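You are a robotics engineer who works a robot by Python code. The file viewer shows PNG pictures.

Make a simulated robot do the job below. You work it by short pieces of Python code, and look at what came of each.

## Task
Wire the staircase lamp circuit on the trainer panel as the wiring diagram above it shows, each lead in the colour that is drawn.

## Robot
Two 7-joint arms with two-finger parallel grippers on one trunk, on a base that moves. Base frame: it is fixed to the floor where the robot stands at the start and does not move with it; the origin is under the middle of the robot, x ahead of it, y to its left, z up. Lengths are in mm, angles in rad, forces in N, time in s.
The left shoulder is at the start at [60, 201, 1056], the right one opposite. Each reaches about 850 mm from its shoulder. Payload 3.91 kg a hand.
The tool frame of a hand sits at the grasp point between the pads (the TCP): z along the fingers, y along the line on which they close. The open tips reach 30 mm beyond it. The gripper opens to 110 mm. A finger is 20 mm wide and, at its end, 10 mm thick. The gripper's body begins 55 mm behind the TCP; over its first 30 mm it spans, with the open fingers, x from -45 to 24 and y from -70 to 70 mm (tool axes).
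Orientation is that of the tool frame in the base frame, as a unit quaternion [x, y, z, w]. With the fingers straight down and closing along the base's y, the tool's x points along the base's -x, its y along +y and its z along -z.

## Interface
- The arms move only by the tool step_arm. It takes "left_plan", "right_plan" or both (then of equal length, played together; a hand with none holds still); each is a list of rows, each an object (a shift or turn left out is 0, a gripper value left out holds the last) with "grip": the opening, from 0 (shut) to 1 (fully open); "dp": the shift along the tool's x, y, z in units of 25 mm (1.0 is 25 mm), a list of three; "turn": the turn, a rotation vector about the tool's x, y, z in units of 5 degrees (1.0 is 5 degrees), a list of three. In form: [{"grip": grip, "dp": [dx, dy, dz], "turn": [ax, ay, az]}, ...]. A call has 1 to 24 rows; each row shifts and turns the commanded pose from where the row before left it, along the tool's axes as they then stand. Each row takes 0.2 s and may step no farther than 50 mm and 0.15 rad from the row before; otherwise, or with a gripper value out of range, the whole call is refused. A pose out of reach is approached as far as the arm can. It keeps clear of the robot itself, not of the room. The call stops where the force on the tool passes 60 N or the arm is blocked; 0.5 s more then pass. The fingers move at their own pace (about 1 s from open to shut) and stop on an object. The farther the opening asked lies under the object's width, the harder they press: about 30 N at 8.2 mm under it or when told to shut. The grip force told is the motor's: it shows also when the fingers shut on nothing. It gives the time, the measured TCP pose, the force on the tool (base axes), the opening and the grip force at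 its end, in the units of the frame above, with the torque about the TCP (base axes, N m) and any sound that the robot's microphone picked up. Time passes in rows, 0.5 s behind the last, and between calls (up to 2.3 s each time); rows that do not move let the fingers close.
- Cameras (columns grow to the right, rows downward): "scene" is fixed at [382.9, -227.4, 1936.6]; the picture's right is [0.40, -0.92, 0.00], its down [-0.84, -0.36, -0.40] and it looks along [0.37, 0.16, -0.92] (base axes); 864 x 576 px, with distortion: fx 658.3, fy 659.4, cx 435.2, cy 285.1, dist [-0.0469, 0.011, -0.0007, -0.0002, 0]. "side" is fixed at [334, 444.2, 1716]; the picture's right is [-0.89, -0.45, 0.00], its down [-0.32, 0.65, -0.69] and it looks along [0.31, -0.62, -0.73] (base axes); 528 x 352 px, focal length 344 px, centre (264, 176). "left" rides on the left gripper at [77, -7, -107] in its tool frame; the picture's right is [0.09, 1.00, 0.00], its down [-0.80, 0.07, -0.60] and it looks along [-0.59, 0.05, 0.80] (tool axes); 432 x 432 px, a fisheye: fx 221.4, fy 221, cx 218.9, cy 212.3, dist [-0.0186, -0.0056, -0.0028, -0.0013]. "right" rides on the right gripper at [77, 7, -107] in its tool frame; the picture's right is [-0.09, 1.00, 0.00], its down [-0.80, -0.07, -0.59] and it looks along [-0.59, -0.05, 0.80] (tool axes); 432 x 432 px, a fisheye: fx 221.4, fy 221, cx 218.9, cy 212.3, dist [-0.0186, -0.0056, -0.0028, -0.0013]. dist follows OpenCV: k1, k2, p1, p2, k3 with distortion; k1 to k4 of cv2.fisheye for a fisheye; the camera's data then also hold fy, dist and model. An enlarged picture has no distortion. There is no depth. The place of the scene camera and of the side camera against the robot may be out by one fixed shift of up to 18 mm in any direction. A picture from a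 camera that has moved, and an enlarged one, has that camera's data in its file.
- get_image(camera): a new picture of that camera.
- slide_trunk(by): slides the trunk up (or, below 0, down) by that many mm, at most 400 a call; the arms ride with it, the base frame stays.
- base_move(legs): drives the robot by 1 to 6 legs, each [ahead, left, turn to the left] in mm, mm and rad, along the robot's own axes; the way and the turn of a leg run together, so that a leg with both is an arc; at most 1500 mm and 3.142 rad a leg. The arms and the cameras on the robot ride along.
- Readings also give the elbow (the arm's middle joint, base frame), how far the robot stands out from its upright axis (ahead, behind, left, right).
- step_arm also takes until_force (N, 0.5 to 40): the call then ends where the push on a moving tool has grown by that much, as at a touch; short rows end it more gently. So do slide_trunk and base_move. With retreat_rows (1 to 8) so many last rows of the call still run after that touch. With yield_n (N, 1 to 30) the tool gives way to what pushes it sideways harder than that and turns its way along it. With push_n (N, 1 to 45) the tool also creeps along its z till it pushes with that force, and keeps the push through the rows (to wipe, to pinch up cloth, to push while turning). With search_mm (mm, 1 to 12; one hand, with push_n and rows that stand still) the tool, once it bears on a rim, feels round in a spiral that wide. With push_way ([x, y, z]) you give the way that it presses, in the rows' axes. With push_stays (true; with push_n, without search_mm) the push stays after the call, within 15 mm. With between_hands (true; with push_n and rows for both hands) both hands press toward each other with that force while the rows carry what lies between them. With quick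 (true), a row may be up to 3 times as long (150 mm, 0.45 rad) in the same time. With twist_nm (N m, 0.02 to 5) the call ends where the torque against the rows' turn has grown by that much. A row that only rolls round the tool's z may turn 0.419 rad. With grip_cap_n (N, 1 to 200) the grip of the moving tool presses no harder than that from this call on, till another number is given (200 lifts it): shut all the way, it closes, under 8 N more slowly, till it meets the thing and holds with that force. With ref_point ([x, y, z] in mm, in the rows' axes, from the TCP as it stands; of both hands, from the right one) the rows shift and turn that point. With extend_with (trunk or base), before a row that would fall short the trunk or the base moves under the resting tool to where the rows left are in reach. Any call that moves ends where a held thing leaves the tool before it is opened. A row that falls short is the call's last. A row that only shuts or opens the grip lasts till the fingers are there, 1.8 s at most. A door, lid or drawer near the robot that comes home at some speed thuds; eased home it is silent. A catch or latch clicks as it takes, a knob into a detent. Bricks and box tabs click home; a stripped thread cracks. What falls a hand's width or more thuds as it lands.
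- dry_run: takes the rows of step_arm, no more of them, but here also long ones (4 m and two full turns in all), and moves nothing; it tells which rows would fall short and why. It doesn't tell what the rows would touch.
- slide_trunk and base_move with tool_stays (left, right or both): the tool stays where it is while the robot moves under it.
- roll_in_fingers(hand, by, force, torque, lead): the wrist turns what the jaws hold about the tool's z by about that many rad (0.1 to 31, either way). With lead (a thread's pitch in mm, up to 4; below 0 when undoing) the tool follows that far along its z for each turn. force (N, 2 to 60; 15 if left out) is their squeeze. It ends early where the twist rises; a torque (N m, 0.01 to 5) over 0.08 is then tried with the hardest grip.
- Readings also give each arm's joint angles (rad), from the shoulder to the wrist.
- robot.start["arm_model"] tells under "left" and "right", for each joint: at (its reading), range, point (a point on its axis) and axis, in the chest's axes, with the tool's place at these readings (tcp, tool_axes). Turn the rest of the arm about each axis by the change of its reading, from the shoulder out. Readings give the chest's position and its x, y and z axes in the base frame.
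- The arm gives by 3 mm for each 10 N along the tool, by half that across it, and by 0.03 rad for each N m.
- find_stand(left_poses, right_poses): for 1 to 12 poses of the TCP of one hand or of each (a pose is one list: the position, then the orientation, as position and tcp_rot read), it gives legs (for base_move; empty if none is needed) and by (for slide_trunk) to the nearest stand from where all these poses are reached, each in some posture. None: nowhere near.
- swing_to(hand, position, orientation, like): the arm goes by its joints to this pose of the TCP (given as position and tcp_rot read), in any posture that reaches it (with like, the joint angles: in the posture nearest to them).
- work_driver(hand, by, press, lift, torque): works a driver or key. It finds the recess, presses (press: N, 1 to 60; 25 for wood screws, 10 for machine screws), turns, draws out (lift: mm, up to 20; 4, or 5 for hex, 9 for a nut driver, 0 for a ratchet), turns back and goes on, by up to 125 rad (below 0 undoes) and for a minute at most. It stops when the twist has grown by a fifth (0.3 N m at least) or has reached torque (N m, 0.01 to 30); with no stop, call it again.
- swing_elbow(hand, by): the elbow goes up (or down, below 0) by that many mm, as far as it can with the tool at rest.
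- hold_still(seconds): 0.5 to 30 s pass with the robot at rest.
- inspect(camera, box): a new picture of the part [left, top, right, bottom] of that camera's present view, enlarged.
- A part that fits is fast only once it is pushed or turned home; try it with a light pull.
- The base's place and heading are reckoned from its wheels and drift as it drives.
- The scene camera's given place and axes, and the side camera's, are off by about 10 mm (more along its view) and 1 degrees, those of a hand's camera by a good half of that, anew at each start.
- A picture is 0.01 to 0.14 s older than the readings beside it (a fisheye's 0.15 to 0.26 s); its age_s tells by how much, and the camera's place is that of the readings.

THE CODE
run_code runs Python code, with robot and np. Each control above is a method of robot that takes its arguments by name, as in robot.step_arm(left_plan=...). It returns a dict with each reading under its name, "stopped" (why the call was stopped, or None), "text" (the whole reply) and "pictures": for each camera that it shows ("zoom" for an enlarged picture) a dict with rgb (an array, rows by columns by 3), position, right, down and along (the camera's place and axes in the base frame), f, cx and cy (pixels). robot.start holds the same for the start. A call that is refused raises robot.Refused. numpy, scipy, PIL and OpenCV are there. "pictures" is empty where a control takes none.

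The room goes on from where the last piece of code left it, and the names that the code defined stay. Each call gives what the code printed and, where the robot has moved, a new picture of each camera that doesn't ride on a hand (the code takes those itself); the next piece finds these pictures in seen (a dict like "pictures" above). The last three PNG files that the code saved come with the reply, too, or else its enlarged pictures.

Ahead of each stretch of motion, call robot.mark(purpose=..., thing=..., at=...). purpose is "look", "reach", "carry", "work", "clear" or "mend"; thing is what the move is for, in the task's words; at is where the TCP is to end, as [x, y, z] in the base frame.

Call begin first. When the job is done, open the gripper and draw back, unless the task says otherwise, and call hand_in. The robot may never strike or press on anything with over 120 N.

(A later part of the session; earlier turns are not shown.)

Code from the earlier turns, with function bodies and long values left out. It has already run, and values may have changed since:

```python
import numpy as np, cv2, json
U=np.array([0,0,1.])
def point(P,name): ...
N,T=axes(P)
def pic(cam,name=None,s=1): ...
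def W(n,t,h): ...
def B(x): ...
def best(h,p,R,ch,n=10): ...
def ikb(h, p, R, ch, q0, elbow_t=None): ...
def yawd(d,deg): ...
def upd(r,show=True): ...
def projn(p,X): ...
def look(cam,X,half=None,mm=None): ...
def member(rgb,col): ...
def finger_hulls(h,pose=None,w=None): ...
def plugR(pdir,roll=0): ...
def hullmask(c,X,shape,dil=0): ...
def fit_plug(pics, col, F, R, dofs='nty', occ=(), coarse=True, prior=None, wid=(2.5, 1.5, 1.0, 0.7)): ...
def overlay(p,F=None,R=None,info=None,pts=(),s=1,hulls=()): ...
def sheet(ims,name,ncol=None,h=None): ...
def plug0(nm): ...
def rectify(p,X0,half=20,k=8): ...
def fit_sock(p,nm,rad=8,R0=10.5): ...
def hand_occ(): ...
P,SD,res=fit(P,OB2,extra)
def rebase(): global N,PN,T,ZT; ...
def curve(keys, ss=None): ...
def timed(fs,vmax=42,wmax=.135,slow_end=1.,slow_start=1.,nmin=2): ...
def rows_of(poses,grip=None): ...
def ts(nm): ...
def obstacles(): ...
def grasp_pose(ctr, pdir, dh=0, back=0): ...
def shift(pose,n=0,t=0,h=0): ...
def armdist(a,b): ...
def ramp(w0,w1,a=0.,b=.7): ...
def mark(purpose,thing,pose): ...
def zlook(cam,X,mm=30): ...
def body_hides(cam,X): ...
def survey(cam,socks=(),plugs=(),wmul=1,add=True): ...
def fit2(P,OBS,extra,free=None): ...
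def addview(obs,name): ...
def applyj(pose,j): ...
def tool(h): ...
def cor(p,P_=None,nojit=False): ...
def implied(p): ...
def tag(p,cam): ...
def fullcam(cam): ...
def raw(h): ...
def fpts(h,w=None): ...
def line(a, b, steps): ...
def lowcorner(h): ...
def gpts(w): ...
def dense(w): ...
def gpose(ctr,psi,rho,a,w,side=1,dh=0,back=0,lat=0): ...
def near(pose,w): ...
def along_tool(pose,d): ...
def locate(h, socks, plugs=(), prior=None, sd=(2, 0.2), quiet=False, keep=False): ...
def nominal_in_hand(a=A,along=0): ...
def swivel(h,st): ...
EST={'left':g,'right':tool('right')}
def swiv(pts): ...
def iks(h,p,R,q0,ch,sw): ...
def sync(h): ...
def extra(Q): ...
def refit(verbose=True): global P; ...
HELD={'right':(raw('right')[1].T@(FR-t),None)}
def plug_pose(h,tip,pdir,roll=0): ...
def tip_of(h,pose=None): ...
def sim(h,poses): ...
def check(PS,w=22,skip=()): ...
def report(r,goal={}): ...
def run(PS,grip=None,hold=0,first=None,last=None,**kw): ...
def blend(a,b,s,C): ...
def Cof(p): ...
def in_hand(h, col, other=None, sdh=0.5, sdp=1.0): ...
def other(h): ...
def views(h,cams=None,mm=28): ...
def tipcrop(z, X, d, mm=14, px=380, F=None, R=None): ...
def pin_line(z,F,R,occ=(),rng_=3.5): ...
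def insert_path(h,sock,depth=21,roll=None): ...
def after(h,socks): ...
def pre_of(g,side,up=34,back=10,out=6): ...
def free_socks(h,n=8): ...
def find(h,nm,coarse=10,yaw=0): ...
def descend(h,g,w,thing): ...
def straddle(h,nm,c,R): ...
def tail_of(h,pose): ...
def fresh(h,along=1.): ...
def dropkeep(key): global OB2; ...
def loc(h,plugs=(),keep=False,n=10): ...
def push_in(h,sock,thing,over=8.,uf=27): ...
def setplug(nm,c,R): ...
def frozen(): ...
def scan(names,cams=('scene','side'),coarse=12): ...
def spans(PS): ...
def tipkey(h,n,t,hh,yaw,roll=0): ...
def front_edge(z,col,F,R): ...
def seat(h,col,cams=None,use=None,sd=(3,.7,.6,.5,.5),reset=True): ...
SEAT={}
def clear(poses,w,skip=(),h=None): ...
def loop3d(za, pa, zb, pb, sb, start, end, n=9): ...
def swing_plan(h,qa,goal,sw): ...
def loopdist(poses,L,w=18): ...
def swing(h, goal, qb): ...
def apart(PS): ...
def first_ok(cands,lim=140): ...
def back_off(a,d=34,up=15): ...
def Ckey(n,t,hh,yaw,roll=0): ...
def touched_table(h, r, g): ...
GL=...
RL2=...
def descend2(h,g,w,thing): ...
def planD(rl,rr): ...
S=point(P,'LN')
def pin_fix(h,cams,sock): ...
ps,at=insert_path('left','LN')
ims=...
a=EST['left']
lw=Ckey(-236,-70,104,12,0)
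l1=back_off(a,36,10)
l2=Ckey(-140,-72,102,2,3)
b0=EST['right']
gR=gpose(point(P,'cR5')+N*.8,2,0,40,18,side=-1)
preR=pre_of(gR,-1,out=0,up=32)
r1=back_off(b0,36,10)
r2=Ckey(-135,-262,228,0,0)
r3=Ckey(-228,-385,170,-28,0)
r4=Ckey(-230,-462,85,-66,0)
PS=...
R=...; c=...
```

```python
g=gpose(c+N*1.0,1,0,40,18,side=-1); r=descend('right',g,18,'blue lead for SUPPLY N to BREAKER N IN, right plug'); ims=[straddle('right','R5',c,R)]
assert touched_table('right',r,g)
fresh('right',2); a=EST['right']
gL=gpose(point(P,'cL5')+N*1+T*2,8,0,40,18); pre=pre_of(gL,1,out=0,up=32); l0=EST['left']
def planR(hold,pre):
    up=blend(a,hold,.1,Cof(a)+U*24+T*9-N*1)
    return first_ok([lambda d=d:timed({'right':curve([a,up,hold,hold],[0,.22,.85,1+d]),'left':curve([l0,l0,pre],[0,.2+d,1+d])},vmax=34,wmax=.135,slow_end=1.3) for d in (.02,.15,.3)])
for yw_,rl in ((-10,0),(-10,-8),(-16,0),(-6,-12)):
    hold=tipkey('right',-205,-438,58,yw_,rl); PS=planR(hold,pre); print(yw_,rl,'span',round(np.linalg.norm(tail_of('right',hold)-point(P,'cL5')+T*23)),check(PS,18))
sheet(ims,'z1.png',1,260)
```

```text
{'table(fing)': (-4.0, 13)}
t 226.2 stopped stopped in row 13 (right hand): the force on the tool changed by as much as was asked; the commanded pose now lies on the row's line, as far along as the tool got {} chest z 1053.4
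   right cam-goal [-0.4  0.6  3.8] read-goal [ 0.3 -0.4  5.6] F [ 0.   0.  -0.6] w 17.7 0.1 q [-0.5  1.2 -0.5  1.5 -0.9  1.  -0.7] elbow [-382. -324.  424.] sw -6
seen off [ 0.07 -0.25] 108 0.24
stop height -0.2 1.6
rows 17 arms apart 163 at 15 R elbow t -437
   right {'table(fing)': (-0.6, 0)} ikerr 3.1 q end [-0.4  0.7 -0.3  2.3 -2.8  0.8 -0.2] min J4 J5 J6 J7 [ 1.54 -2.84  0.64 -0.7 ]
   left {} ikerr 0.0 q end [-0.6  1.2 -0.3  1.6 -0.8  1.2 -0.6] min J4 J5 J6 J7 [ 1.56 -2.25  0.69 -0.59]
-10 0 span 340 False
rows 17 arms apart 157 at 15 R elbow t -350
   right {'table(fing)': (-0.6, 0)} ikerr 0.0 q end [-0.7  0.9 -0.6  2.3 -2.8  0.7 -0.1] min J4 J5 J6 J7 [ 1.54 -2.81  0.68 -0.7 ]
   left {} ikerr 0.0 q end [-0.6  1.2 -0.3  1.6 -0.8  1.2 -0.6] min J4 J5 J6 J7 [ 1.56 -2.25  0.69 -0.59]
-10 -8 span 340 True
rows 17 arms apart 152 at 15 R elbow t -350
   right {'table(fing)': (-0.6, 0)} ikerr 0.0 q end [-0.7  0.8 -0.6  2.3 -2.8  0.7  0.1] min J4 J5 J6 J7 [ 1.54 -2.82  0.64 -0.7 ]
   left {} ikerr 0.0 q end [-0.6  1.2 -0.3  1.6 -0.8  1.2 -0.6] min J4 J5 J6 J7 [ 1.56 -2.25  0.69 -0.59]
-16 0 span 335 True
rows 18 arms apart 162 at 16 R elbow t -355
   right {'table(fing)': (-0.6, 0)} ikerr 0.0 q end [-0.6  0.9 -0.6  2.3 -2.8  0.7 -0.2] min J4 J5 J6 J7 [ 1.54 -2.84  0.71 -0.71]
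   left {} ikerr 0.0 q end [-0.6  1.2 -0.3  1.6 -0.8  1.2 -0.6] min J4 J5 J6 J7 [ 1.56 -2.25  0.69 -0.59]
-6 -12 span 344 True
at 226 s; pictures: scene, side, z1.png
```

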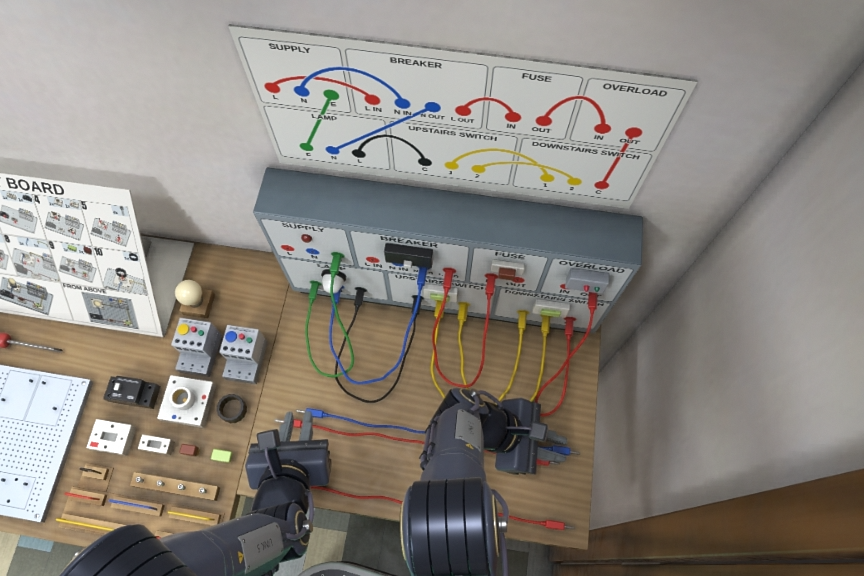

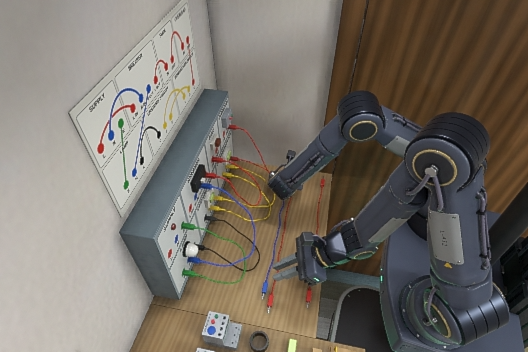

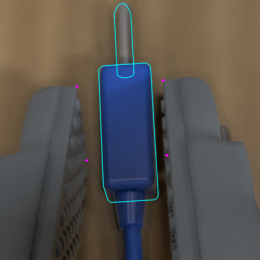

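```python
hold=tipkey('right',-190,-444,60,-17,-9); PS=planR(hold,pre); print('span',round(np.linalg.norm(tail_of('right',hold)-point(P,'cL5')+T*23)),loopdist(PS['right'],RL2,11)); sheet(ims,'z1.png',1,40)
if check(PS,18):
    mark('carry','blue lead for SUPPLY N to BREAKER N IN',hold); r=run(PS,first={'right':0},hold=2)
    loc('left',['L6','L9']); c,R,yw,inf,im=find('left','L5',12); scan(['L6'])
    sheet([im,pic('left')['rgb'],pic('right')['rgb']],'z1.png',3,400)
```

```text
span 338 [3, 4, 16, 27, 29, 29, 29, 30, 33, 37, 42, 44, 46, 46, 46, 46, 46, 46]
rows 17 arms apart 143 at 16 R elbow t -336
   right {'table(fing)': (-0.6, 0)} ikerr 0.0 q end [-0.7  0.9 -0.6  2.2 -2.5  0.6 -0.2] min J4 J5 J6 J7 [ 1.54 -2.52  0.65 -0.71]
   left {} ikerr 0.0 q end [-0.6  1.2 -0.3  1.6 -0.8  1.2 -0.6] min J4 J5 J6 J7 [ 1.56 -2.25  0.69 -0.59]
t 230.8 stopped None {'left_mean force': [-0.25, 0.65, -0.06], 'right_mean force': [0.05, -0.38, 0.13]} chest z 1053.5
   right cam-goal [-0.1  0.3  0.4] read-goal [ 1.5 -0.8  1. ] F [ 0.1  0.2 -0.1] w 10.9 29.6 q [-0.7  0.9 -0.6  2.2 -2.5  0.7 -0.3] elbow [-459. -341.  517.] sw -5
   left cam-goal [ 0.2 -1.1 -0.6] read-goal [ 0.3 -2.2 -0.3] F [-0.2 -0.   0. ] w 17.9 0.1 q [-0.7  1.2 -0.4  1.6 -0.8  1.2 -0.6] elbow [-392. -165.  445.] sw 3
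left sees ['cL9'] corr [-0.91 -0.61  0.38] [-0.01  0.01  0.02] sd [0.75 0.48 1.12] res 0.2
L5 at [-209.32  -58.86] moved [ 0.58 13.75] yaw 5.4 109 0.17
L6 scene [-232.1  -39.6] moved [-0.2  0.1] yaw 0.5 |
at 231 s; pictures: scene, side, z1.png
```

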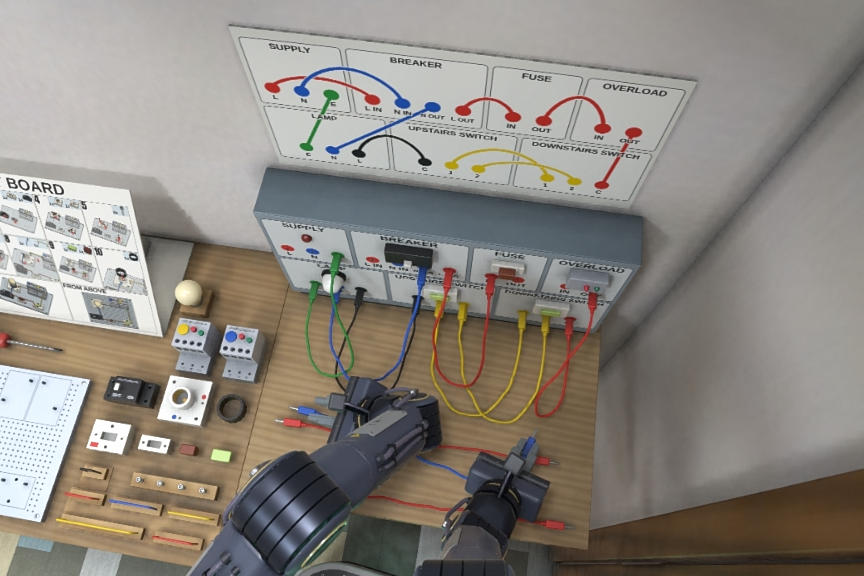

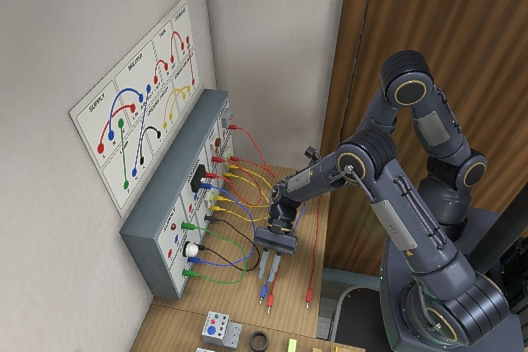

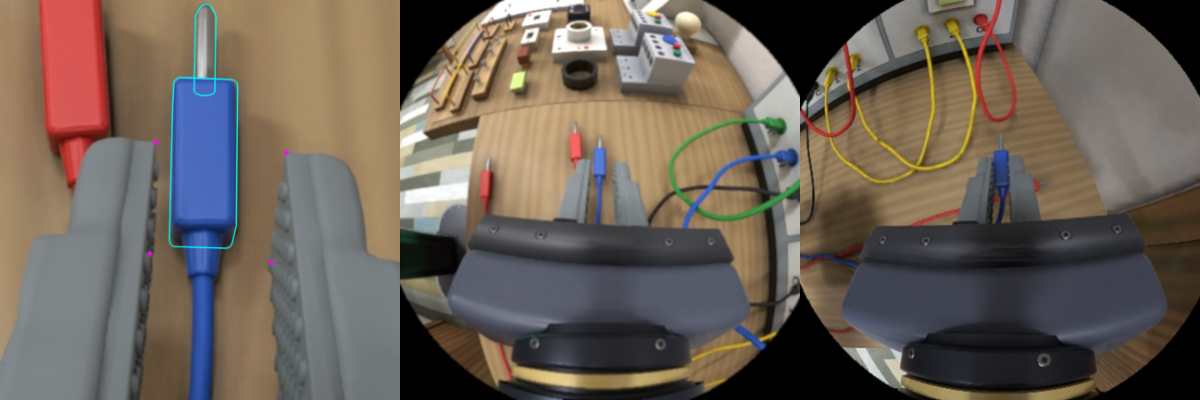

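```python
g=gpose(c+N*1.3,4.5,0,40,18,back=1); print(apart({'left':[EST['left'],shift(g,h=17),g]}))
r=descend('left',g,18,'blue lead for SUPPLY N to BREAKER N IN, left plug'); ims=[straddle('left','L5',c,R)]
print(touched_table('left',r,g)); sheet(ims+[pic('left')['rgb']],'z1.png',2,360)
fresh('left',2); l0=EST['left']; r0_=EST['right']; seat('right','blue',('right','scene'))
for rl,rr in ((0,0),(10,0),(-10,10),(0,10),(0,15)):
    lp=plug_pose('left',point(P,'SN')-N*13,N,rl); rp=plug_pose('right',point(P,'BNI')-N*13,N,rr)
    PS={'left':line(l0,lp,np.linspace(0,1,12)),'right':line(r0_,rp,np.linspace(0,1,12))}; SS={h:sim(h,PS[h]) for h in PS}
    print(rl,rr,'apart at end',round(armdist(*[(SS[h][-1][2],*PS[h][-1]) for h in PS])),[SS[h][-1][0].round(2).tolist() for h in PS],clear([plug_pose('left',point(P,'SN')+N*18,N,rl)],18),clear([plug_pose('right',point(P,'BNI')+N*18,N,rr)],18))
```

```text
141.05800462612726
{'table(fing)': (-4.0, 14)}
t 233.5 stopped stopped in row 11 (left hand): the force on the tool changed by as much as was asked; the commanded pose now lies on the row's line, as far along as the tool got {} chest z 1053.5
   left cam-goal [1.7 0.5 7.9] read-goal [-0.3 -1.1  7.9] F [-0.4 -0.5  0.1] w 17.9 0.1 q [-0.6  1.2 -0.4  1.5 -0.8  1.2 -0.6] elbow [-374. -160.  427.] sw 4
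seen off [-0.39 -1.93] 106 0.34
stop height 3.9 3.9
False
right [('right', [-0.2, -0.2], 0.64), ('scene', [-0.15, -0.2], 0.72)]
  seat [ 1.14 -0.14 -0.55] rot [ 0.   0.  -0.4] res 0.8 tip at [-190.9  -443.99   60.04]
0 0 apart at end 75 [[-0.68, 0.61, -0.77, 1.8, -1.3, 0.06, -1.71], [-0.89, 0.94, -0.48, 1.41, -0.84, 0.34, -1.99]] {'panel': (8.1, 0), 'plugSE': (10.4, 0)} {'panel': (7.1, 0), 'breaker': (11.3, 0), 'lever': (10.0, 0), 'plugBNO': (10.0, 0)}
10 0 apart at end 64 [[-0.7, 0.64, -0.73, 1.78, -1.41, 0.23, -1.69], [-0.89, 0.94, -0.48, 1.41, -0.84, 0.34, -1.99]] {'panel': (8.1, 0), 'plugSE': (7.9, 0)} {'panel': (7.1, 0), 'breaker': (11.3, 0), 'lever': (10.0, 0), 'plugBNO': (10.0, 0)}
-10 10 apart at end 101 [[-0.51, 0.53, -0.6, 1.81, -2.84, 0.01, -0.15], [-0.87, 0.91, -0.51, 1.46, -0.64, 0.19, -2.08]] {'panel': (8.1, 0), 'plugSE': (13.8, 0)} {'panel': (7.1, 0), 'breaker': (9.2, 0), 'lever': (11.7, 0), 'plugBNO': (7.5, 0)}
0 10 apart at end 88 [[-0.68, 0.61, -0.77, 1.8, -1.3, 0.06, -1.71], [-0.87, 0.91, -0.51, 1.46, -0.64, 0.19, -2.08]] {'panel': (8.1, 0), 'plugSE': (10.4, 0)} {'panel': (7.1, 0), 'breaker': (9.2, 0), 'lever': (11.7, 0), 'plugBNO': (7.5, 0)}
0 15 apart at end 95 [[-0.68, 0.61, -0.77, 1.8, -1.3, 0.06, -1.71], [-0.85, 0.9, -0.52, 1.49, -0.38, 0.11, -2.28]] {'panel': (8.1, 0), 'plugSE': (10.4, 0)} {'panel': (7.1, 0), 'breaker': (8.4, 0), 'lever': (12.8, 0), 'plugBNO': (7.0, 0)}
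at 233 s; pictures: scene, side, z1.png
```

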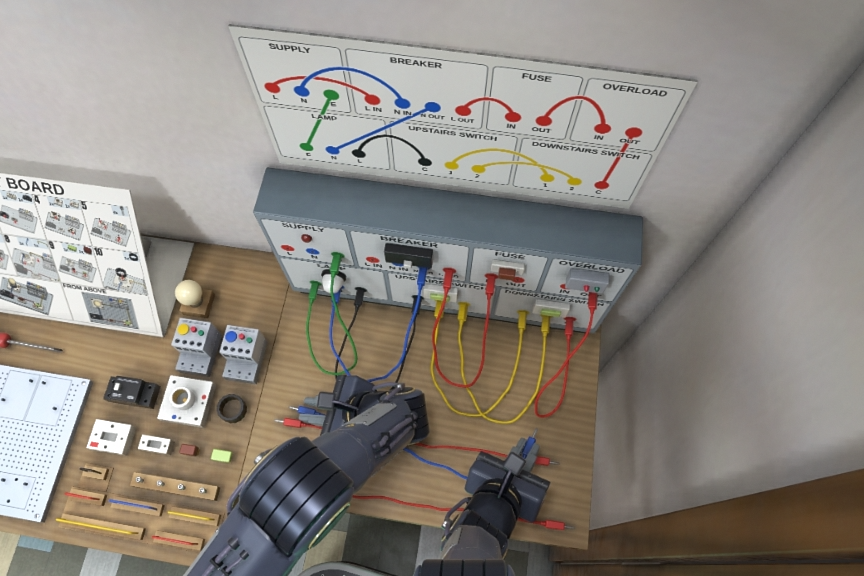

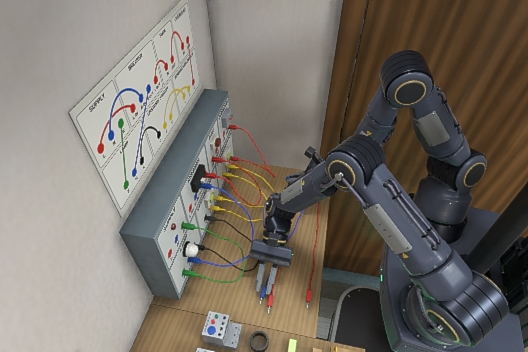

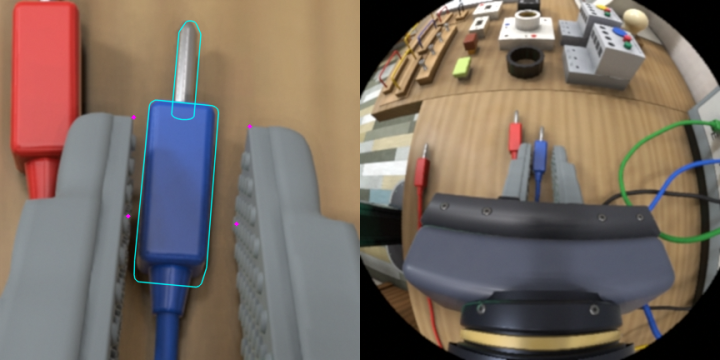

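```python
EST['left']=shift(g,h=3.3); sync('left'); scan(['L6'],('side',)); scan(['L6'],('scene',))
ims=[overlay(look(cam,W(-222,-55,8),mm=30),pts=fpts('left')) for cam in ('left','side','scene')]
sheet(ims,'z1.png',3,400)
```

```text
L6 side [-231.8  -39.6] moved [ 0.3 -0. ] yaw -2.0 | 
L6 scene [-232.   -39.6] moved [-0.3  0. ] yaw 0.5 |
at 233 s; pictures: z1.png
```

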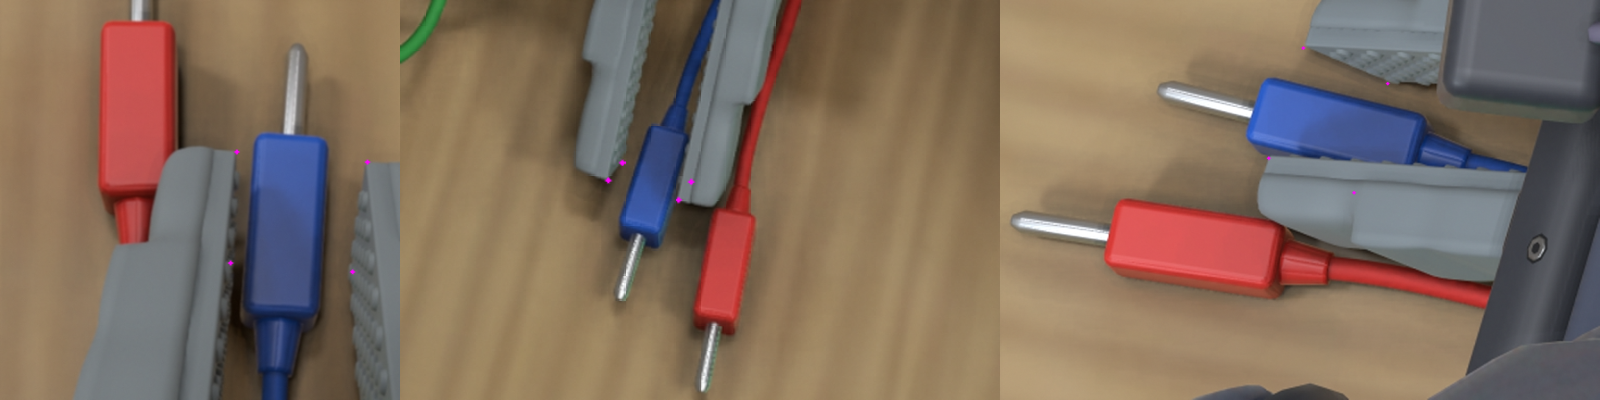

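```python
a=EST['left']; g2=gpose(c+N*2.6,4.5,0,40,18,back=3)
ps=[a]+[shift(g2,h=x) for x in (3.2,1.4,0,-1.4,-2.8,-4)]
mark('reach','blue lead for SUPPLY N to BREAKER N IN, left plug',g2); r=run({'left':ps},until_force=3); EST['left']=g2; sync('left')
print(touched_table('left',r,g2)); scan(['L6'],('scene',))
sheet([straddle('left','L5',c,R)]+[overlay(look(cam,W(-222,-55,8),mm=30),pts=fpts('left')) for cam in ('side','scene')],'z1.png',3,300)
```

```text
t 235.0 stopped stopped in row 5 (left hand): the force on the tool changed by as much as was asked; the commanded pose now lies on the row's line, as far along as the tool got {} chest z 1053.5
   left cam-goal [0.1 1.  5.4] read-goal [-0.5  0.4  5. ] F [ 0.4 -0.3  0.7] w 17.9 0.1 q [-0.6  1.2 -0.4  1.5 -0.8  1.2 -0.6] elbow [-374. -162.  425.] sw 4
stop height 1.4 1.0
True
L6 scene [-232.   -39.6] moved [0. 0.] yaw 0.5 | 
seen off [-0.31 -0.75] 62 0.07
at 235 s; pictures: scene, side, z1.png
```

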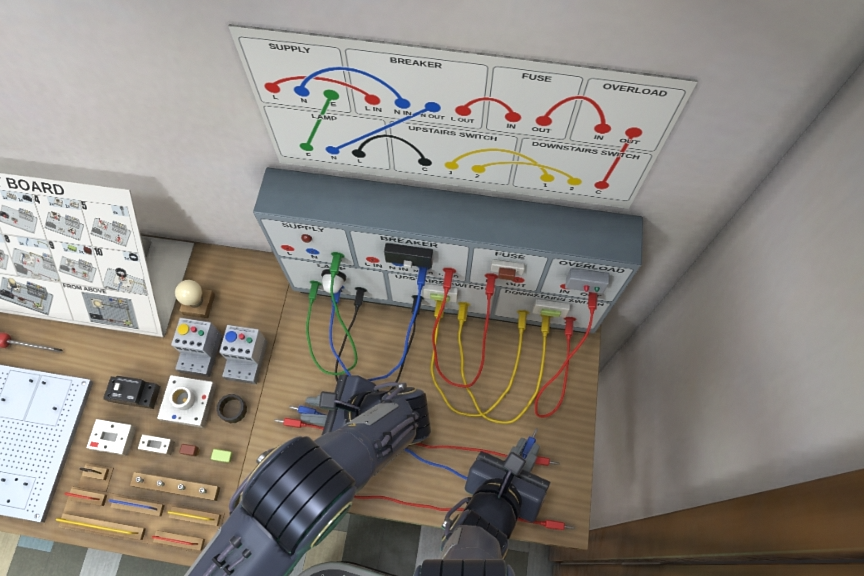

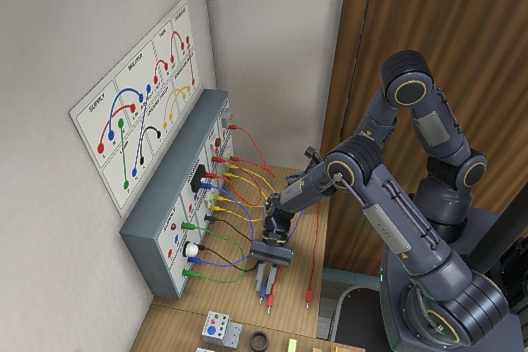

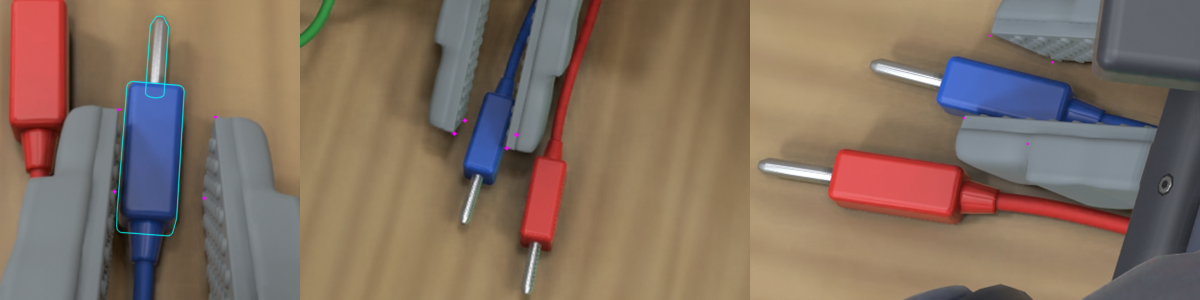

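```python
fresh('left',3); l0=EST['left']; r0_=EST['right']
def planB(sock,rl,rw,tl):
    lp=plug_pose('left',point(P,sock)-N*13,N,rl); l1=blend(l0,lp,.07,Cof(l0)+U*24-T*5-N*2); l2=tipkey('left',-212,tl+8,110,38,rl*.5); l3=tipkey('left',-170,tl,198,10,rl); l4=tipkey('left',-72,tl,209,0,rl)
    r1=blend(r0_,rw,.5,(Cof(r0_)+Cof(rw))/2-N*28)
    PS=first_ok([lambda d=d:timed({'left':curve([l0,l1,l2,l3,l4,lp],[0,.12,.42,.66,.86,1]),'right':curve([r0_,r0_,r1,rw],[0,.12+d,.58+d/2,1])},vmax=38,wmax=.135,slow_end=2) for d in (0,.1,.2)])
    return PS,lp
rw=tipkey('right',-170,-290,218,-4,0)
for rl in (12,18):
    PS,lp=planB('SN',rl,rw,-56); print(spans(PS),loopdist(PS['left'],GL,11)); print(check(PS),clear([plug_pose('left',point(P,'SN')+N*18,N,rl)],18)); print([s[0][4:].round(2).tolist() for s in sim('left',PS['left'])[::2]])
sheet(ims,'z1.png',1,40)
```

```text
[352, 347, 341, 335, 329, 322, 314, 305, 297, 291, 288, 281, 280, 281, 280, 279, 279, 279] [6, 10, 27, 48, 60, 71, 81, 91, 100, 109, 114, 107, 81, 56, 38, 29, 25, 24]
rows 17 arms apart 143 at 5 R elbow t -343
   left {'panel': (13.0, 17), 'table(fing)': (-0.6, 0)} ikerr 0.0 q end [-0.7  0.6 -0.7  1.8 -1.4  0.3 -1.7] min J4 J5 J6 J7 [ 1.52 -1.66  0.26 -1.7 ]
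   right {} ikerr 0.0 q end [-1.3  0.6 -0.8  2.1 -1.5  0.3 -1.3] min J4 J5 J6 J7 [ 2.08 -2.5   0.27 -1.29]
True {'panel': (9.1, 0), 'plugSE': (8.1, 0)}
[[-0.76, 1.17, -0.57], [-0.85, 1.13, -0.62], [-1.01, 1.01, -0.66], [-1.21, 0.89, -0.69], [-1.38, 0.79, -0.83], [-1.48, 0.65, -1.15], [-1.65, 0.38, -1.34], [-1.57, 0.28, -1.53], [-1.44, 0.26, -1.67]]
[352, 347, 342, 336, 330, 324, 317, 309, 300, 294, 290, 287, 280, 280, 281, 279, 279, 279, 279] [6, 10, 25, 43, 57, 68, 78, 87, 95, 104, 110, 113, 99, 74, 51, 35, 27, 23, 23]
rows 18 arms apart 141 at 6 R elbow t -343
   left {'panel': (13.0, 18), 'table(fing)': (-0.6, 0)} ikerr 0.0 q end [-0.7  0.7 -0.7  1.8 -1.5  0.4 -1.7] min J4 J5 J6 J7 [ 1.52 -1.61  0.36 -1.72]
   right {} ikerr 0.0 q end [-1.3  0.6 -0.8  2.1 -1.5  0.3 -1.3] min J4 J5 J6 J7 [ 2.08 -2.5   0.27 -1.29]
True {'panel': (9.1, 0), 'plugSE': (7.7, 0)}
[[-0.76, 1.17, -0.57], [-0.83, 1.15, -0.63], [-0.98, 1.04, -0.68], [-1.14, 0.93, -0.74], [-1.3, 0.85, -0.86], [-1.4, 0.77, -1.13], [-1.54, 0.57, -1.39], [-1.61, 0.39, -1.52], [-1.5, 0.36, -1.67], [-1.45, 0.36, -1.72]]
at 235 s; pictures: scene, side, z1.png
```

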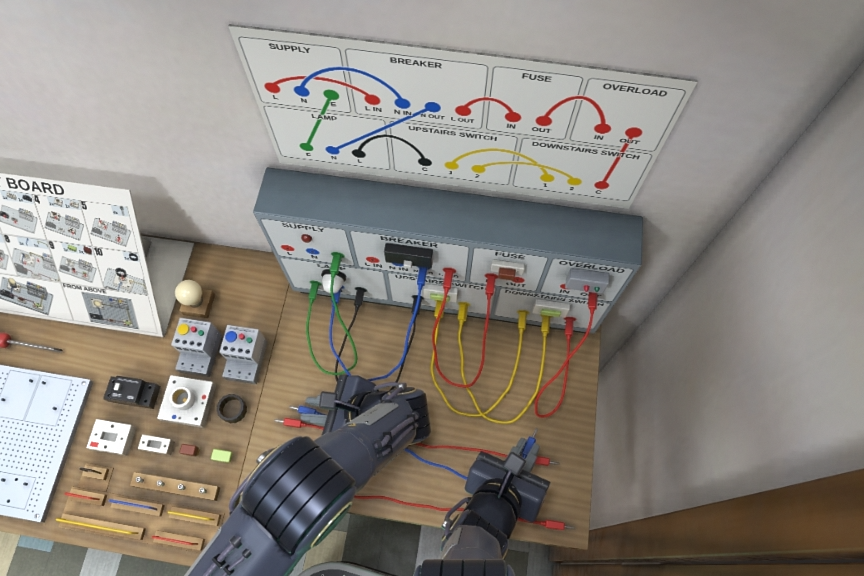

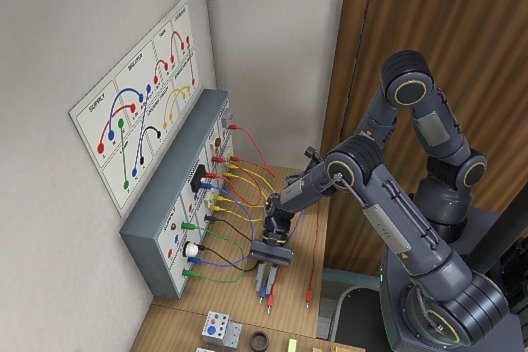

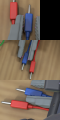

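```python
rw=tipkey('right',-170,-290,218,-4,-4); PS,lp=planB('SN',15,rw,-56)
if check(PS):
    mark('carry','blue lead into SUPPLY N',lp); r=run(PS,first={'left':0},hold=3)
    loc('left',n=6); loc('right',n=6); ims=seat('left','blue',('left','side','scene'))+seat('right','blue',('right','side','scene')); print(B(point(P,'SN')))
    sheet(ims,'z1.png',6,200); sheet([pic('left')['rgb'],pic('right')['rgb']],'z2.png')
```

```text
rows 17 arms apart 140 at 6 R elbow t -342
   left {'panel': (13.0, 17), 'table(fing)': (-0.6, 0)} ikerr 0.0 q end [-0.7  0.7 -0.7  1.8 -1.4  0.3 -1.7] min J4 J5 J6 J7 [ 1.52 -1.63  0.31 -1.71]
   right {} ikerr 0.0 q end [-1.3  0.6 -0.8  2.1 -1.4  0.3 -1.4] min J4 J5 J6 J7 [ 2.07 -2.5   0.34 -1.39]
t 239.5 stopped None {'left_mean force': [0.55, -0.25, -0.3], 'right_mean force': [0.22, 0.18, 0.12]} chest z 1053.9
   left cam-goal [-0.8  1.2  1.3] read-goal [-0.9  1.1  2. ] F [ 0.9 -0.5  0.7] w 11.0 30.5 q [-0.6  0.6 -0.5  1.8 -1.5  0.4 -1.7] elbow [-458.  -20.  556.] sw -3
   right cam-goal [0.3 0.6 0.1] read-goal [ 1.1 -1.4  2.5] F [ 0.2 -0.5  0.5] w 10.9 29.7 q [-1.3  0.6 -0.9  2.1 -1.4  0.3 -1.4] elbow [-609. -322.  580.] sw -9
left sees ['SN', 'SL', 'BLI', 'BNI'] corr [0.77 0.18 0.29] [ 0.   -0.01 -0.02] sd [0.21 0.23 0.31] res 0.3
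right sees ['FO', 'BNI', 'BLI', 'OI', 'SN'] corr [-0.13 -0.26  0.96] [-0.   -0.04  0.08] sd [0.22 0.34 0.49] res 0.8
left [('left', [0.1, -0.1], 0.82), ('side', [0.45, -0.2], 0.81), ('scene', [0.05, -0.1], 0.84)]
  seat [ 1.78  0.12 -0.92] rot [-0.   0.  -0.2] res 0.7 tip at [-14.22 -54.47 206.29]
right [('right', [-0.2, -0.1], 0.71), ('side', [-0.45, -0.1], 0.59), ('scene', [-0.4, -0.1], 0.73)]
  seat [ 1.1 -0.2 -0.3] rot [-0.  -0.1 -0.2] res 0.6 tip at [-169.7  -289.85  219.79]
[  0.   -56.13 204.78]
at 240 s; pictures: scene, side, z1.png, z2.png
```

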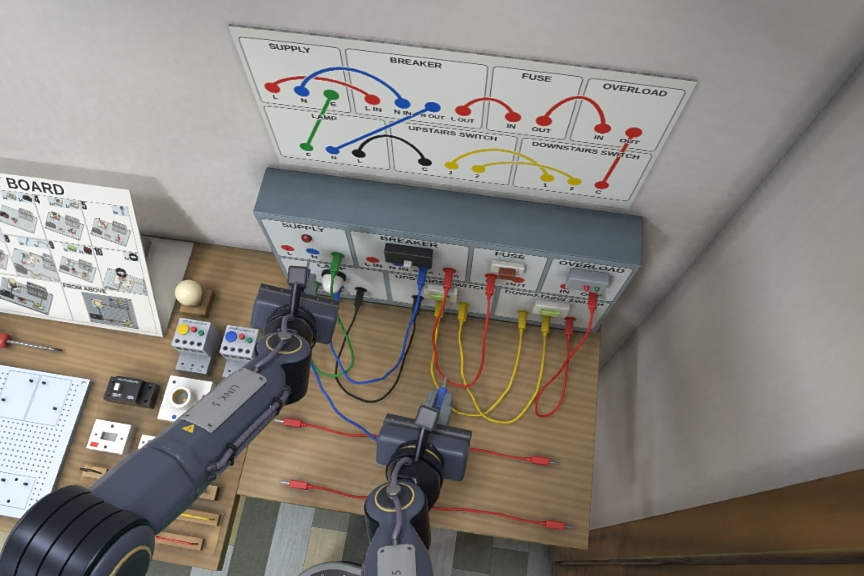

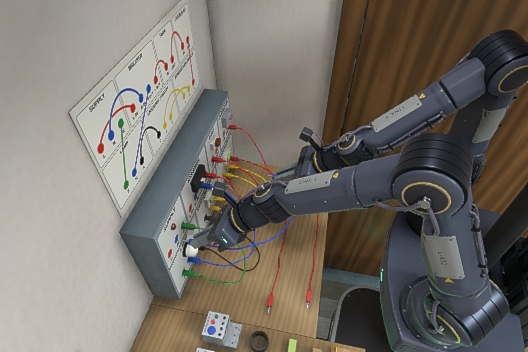

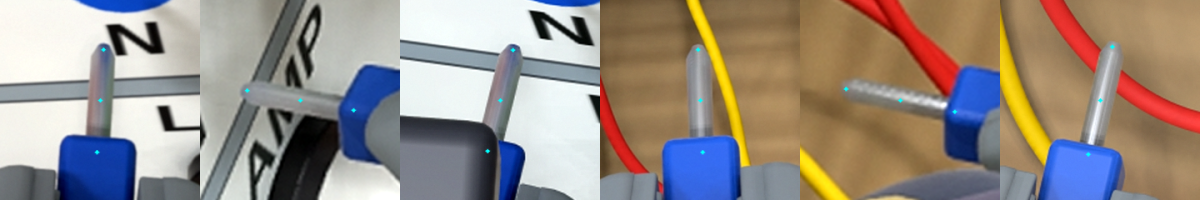

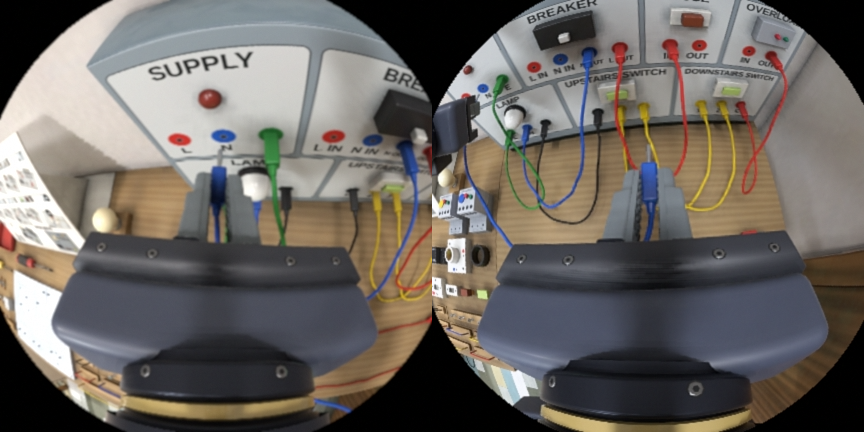

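```python
ok,ims=push_in('left','SN','blue lead into SUPPLY N'); sheet(ims,'z1.png')
```

```text
t 242.8 stopped None {'heard': 'snap'} chest z 1053.9
   left cam-goal [1.2 0.2 0.1] read-goal [-0.8 -1.   0.4] F [-1.7 -0.2  1.5] w 11.0 30.1 q [-0.5  0.7 -0.5  1.7 -1.4  0.4 -1.8] elbow [-435.  -28.  539.] sw -3
HOME
at 243 s; pictures: scene, side, z1.png
```

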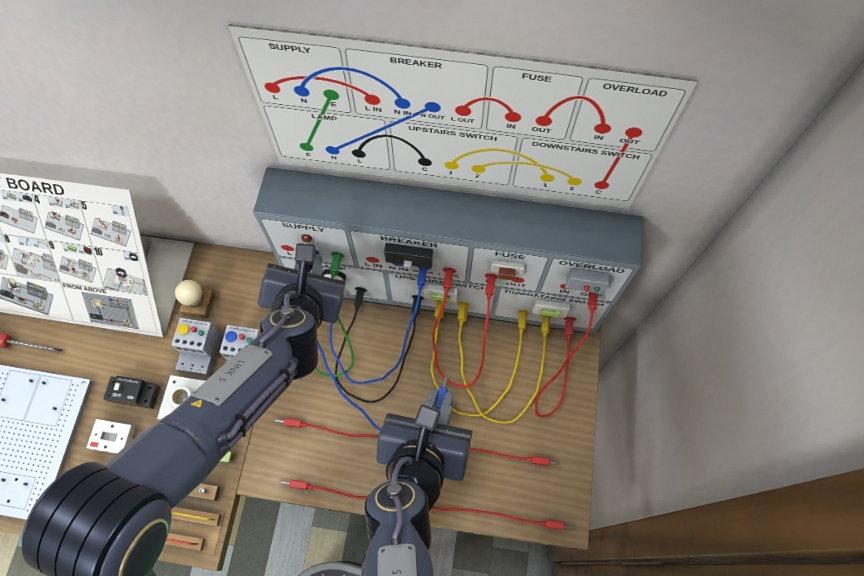

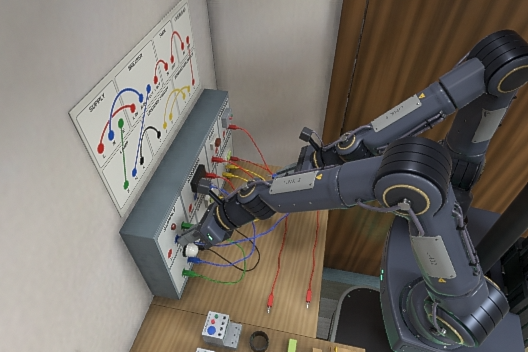

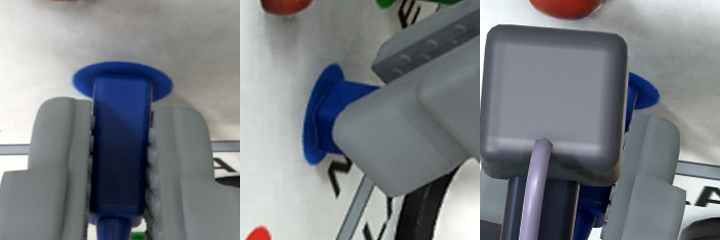

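```python
HELD['left']=None
a=EST['left']; lw=Ckey(-252,-22,112,12,6); l1=back_off(a,36,12); l2=Ckey(-140,-36,224,3,14); l3=Ckey(-226,-22,178,9,10)
r0_=EST['right']; rp=plug_pose('right',point(P,'BNI')-N*13,N,-3); r1=tipkey('right',-128,-228,218,-1,-4); r2=tipkey('right',-66,-193,210,0,-3)
PS=first_ok([lambda d=d:timed({'left':curve([a,l1,l2,l3,lw,lw],[0,.12,.34,.58,.85,1+d]),'right':curve([r0_,r0_,r1,r2,rp],[0,.2+d,.52+d,.78+d,1+d])},vmax=40,wmax=.13,slow_end=2) for d in (0,.1,.2,.3)])
sheet(ims,'z1.png',3,30)
if check(PS,18,skip=('plugSN',)):
    mark('carry','blue lead into BREAKER N IN',rp); r=run(PS,first={'left':19},hold=3)
    loc('right',n=6); ims=seat('right','blue',('right','side','scene')); print(B(point(P,'BNI')))
    sheet(ims+[pic('right')['rgb']],'z1.png',4,300)
```

```text
rows 13 arms apart 142 at 7 R elbow t -320
   left {'panel': (8.3, 0), 'plugSE': (7.2, 0)} ikerr 0.0 q end [-0.8  0.6 -0.6  2.5 -2.3  0.7 -0.4] min J4 J5 J6 J7 [ 1.65 -2.27  0.4  -1.82]
   right {'panel': (13.0, 13)} ikerr 0.0 q end [-0.9  1.  -0.6  1.4 -0.7  0.4 -2.1] min J4 J5 J6 J7 [ 1.39 -1.4   0.28 -2.09]
t 247.2 stopped None {'left_mean force': [-0.02, 0.07, 0.22], 'right_mean force': [-0.13, 0.04, -0.06]} chest z 1053.5
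   left cam-goal [ 0.2 -0.4 -0.6] read-goal [-0.5 -0.9  0.5] F [0.6 0.4 0. ] w 19.0 0.1 q [-0.7  0.5 -0.5  2.5 -2.2  0.8 -0.5] elbow [-483.  -17.  565.] sw -6
   right cam-goal [-0.6  1.2 -1. ] read-goal [-0.2 -2.2 -0.9] F [ 0.6 -0.2 -0.1] w 10.9 29.6 q [-0.8  0.9 -0.4  1.4 -1.   0.4 -1.9] elbow [-469. -304.  514.] sw 0
right sees ['BNI', 'BLI', 'SL', 'FO'] corr [ 1.79 -0.93 -0.72] [0.02 0.01 0.01] sd [0.13 0.2  0.18] res 0.3
right [('right', [-0.2, 0.1], 0.79), ('side', [-0.6, -0.1], 0.61), ('scene', [-0.8, -0.1], 0.84)]
  seat [ 0.96 -0.26 -0.24] rot [-0.  -0.1  0. ] res 2.0 tip at [ -12.21 -191.    202.57]
[   0.   -191.14  204.78]
at 247 s; pictures: scene, side, z1.png
```

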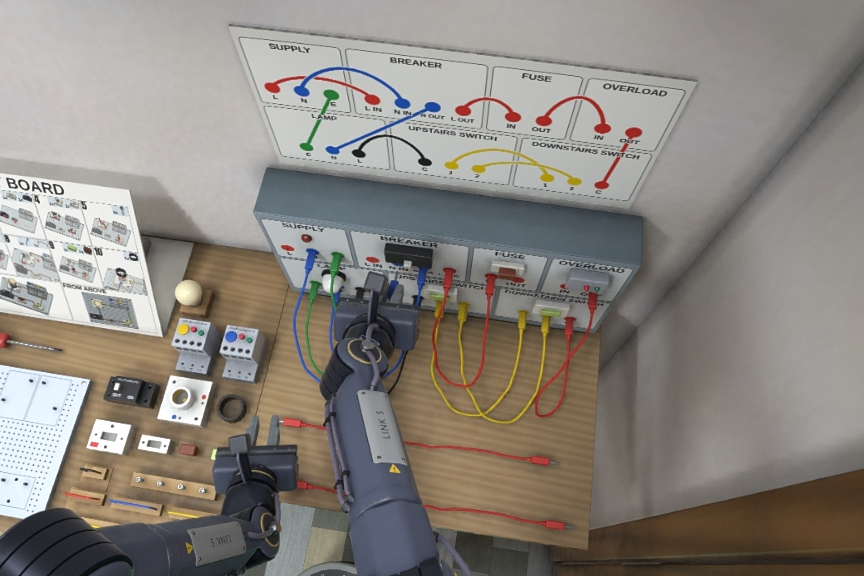

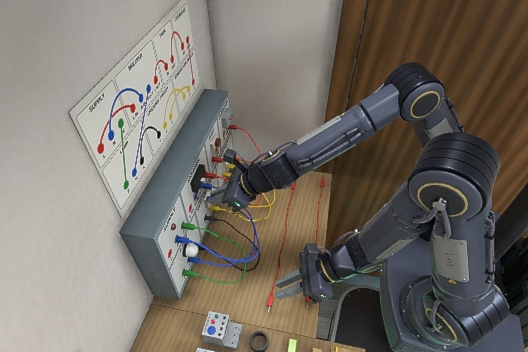

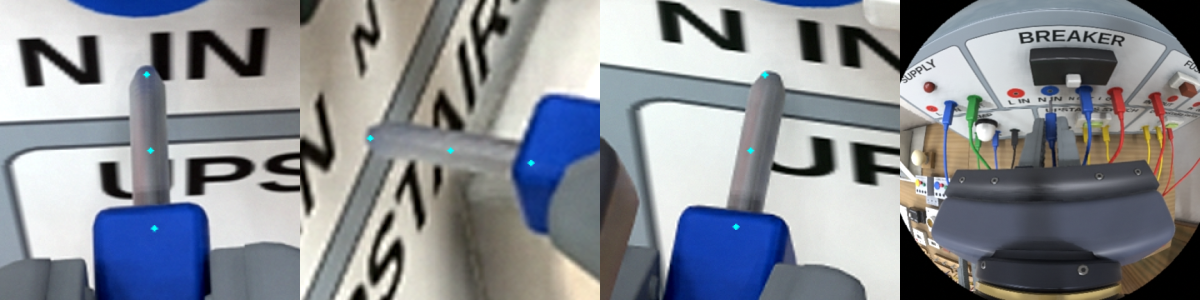

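```python
r=upd(robot.hold_still(seconds=.5))
for h in EST: sync(h)
loc('right',n=6); ims=seat('right','blue',('right','side','scene')); print(B(point(P,'BNI')))
if SEAT['right']['res']<1.6 and SEAT['right']['n']>=2:
    ok,im2=push_in('right','BNI','blue lead into BREAKER N IN'); ims+=im2
sheet(ims,'z1.png',6,200)
```

```text
right sees ['BNI', 'BLI', 'SL', 'FO'] corr [ 1.11 -1.66 -0.56] [0.03 0.01 0.02] sd [0.13 0.21 0.18] res 0.3
right [('right', [-0.15, -0.1], 0.81), ('side', [-0.45, 0.2], 0.64), ('scene', [-0.3, 0.0], 0.84)]
  seat [ 0.97 -0.18 -0.29] rot [-0.   0.  -0.1] res 0.8 tip at [ -12.65 -192.29  202.73]
[   0.   -191.14  204.78]
t 250.8 stopped None {'heard': 'snap'} chest z 1053.5
   right cam-goal [-0.7 -0.2  0.3] read-goal [-1.3 -0.5 -0.1] F [-1.9 -0.6 -2.1] w 10.9 30.4 q [-0.8  1.  -0.3  1.3 -1.   0.5 -2. ] elbow [-448. -307.  498.] sw 2
HOME
at 251 s; pictures: scene, side, z1.png
```

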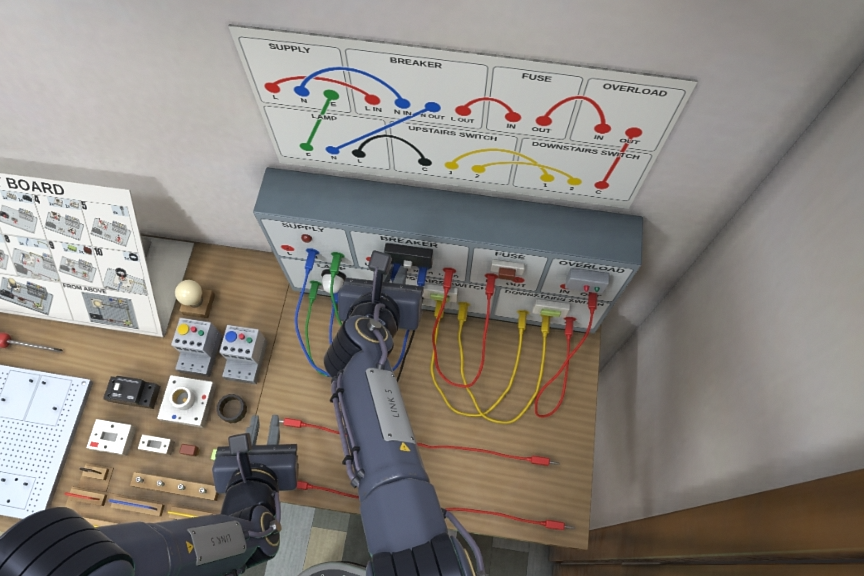

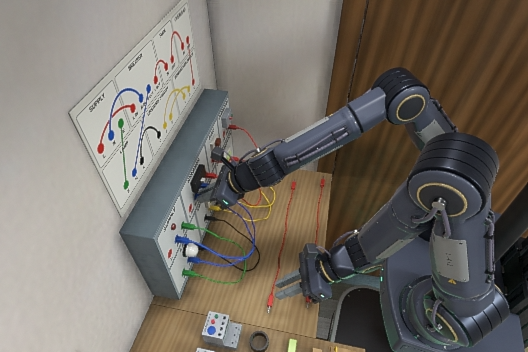

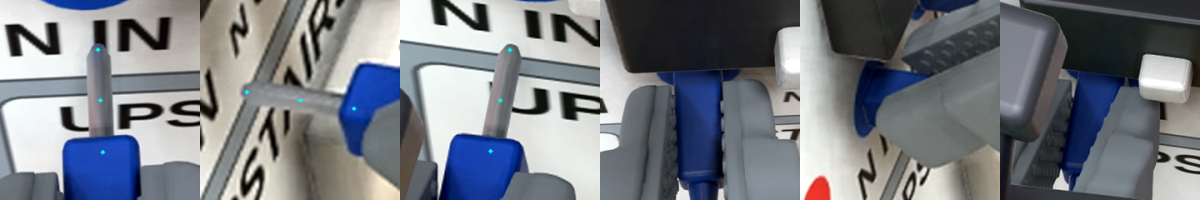

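```python
scan(['L6','L9','R6','R9'])
HELD['right']=None
b0=EST['right']; gR=gpose(point(P,'cR6'),1,0,40,19,side=-1); preR=pre_of(gR,-1,out=0,up=32)
r1=back_off(b0,36,10); r2=Ckey(-135,-222,230,0,-2); r3=Ckey(-236,-345,175,-26,0); r4=Ckey(-246,-428,88,-66,0)
PS,sn=timed({'right':curve([b0,r1,r2,r3,r4,preR],[0,.1,.28,.55,.82,1])},vmax=44,wmax=.14,slow_end=1.5)
sheet(ims,'z1.png',6,40)
if check(PS,19,skip=('plugBNI',)) and len(PS['right'])<=22:
    mark('reach','red lead for SUPPLY L to BREAKER L IN, right plug',preR); r=run(PS,first={'right':19},hold=2)
    loc('right',['R9']); c,R,yw,inf,im=find('right','R6',8)
    sheet([im,pic('right')['rgb']],'z1.png',3,360)
```

```text
L6 scene [-232.   -39.5] moved [0. 0.] yaw 0.4 | L9 unseen | R6 scene [-232.  -460.9] moved [ 0.  -0.1] yaw 0.4 | R9 scene [-330.1 -493.8] moved [ 0. -0.] yaw 0.2 | 
rows 18 arms apart 194 at 5 R elbow t -361
   right {'panel': (7.5, 0), 'breaker': (10.9, 0), 'lever': (9.6, 0), 'plugBNO': (10.9, 0)} ikerr 0.0 q end [-0.6  1.1 -0.3  1.6 -1.   1.1 -0.6] min J4 J5 J6 J7 [ 1.26 -1.57  0.43 -2.01]
t 255.6 stopped None {'left_mean force': [0.19, -0.25, 0.03], 'right_mean force': [-0.36, 0.4, 0.07]} chest z 1053.6
   right cam-goal [-1.2  1.4 -0.4] read-goal [ 0.6 -0.3  0.4] F [-1.1  0.1  0. ] w 19.1 0.0 q [-0.8  1.2 -0.7  1.6 -0.6  0.9 -0.8] elbow [-426. -244.  438.] sw -20
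right sees ['cR9'] corr [ 1.45 -0.31 -0.42] [ 0.01 -0.01  0.  ] sd [0.53 0.8  1.11] res 0.2
R6 at [-232.2  -460.73] moved [-0.16  0.13] yaw 0.7 110 0.18
at 256 s; pictures: scene, side, z1.png
```

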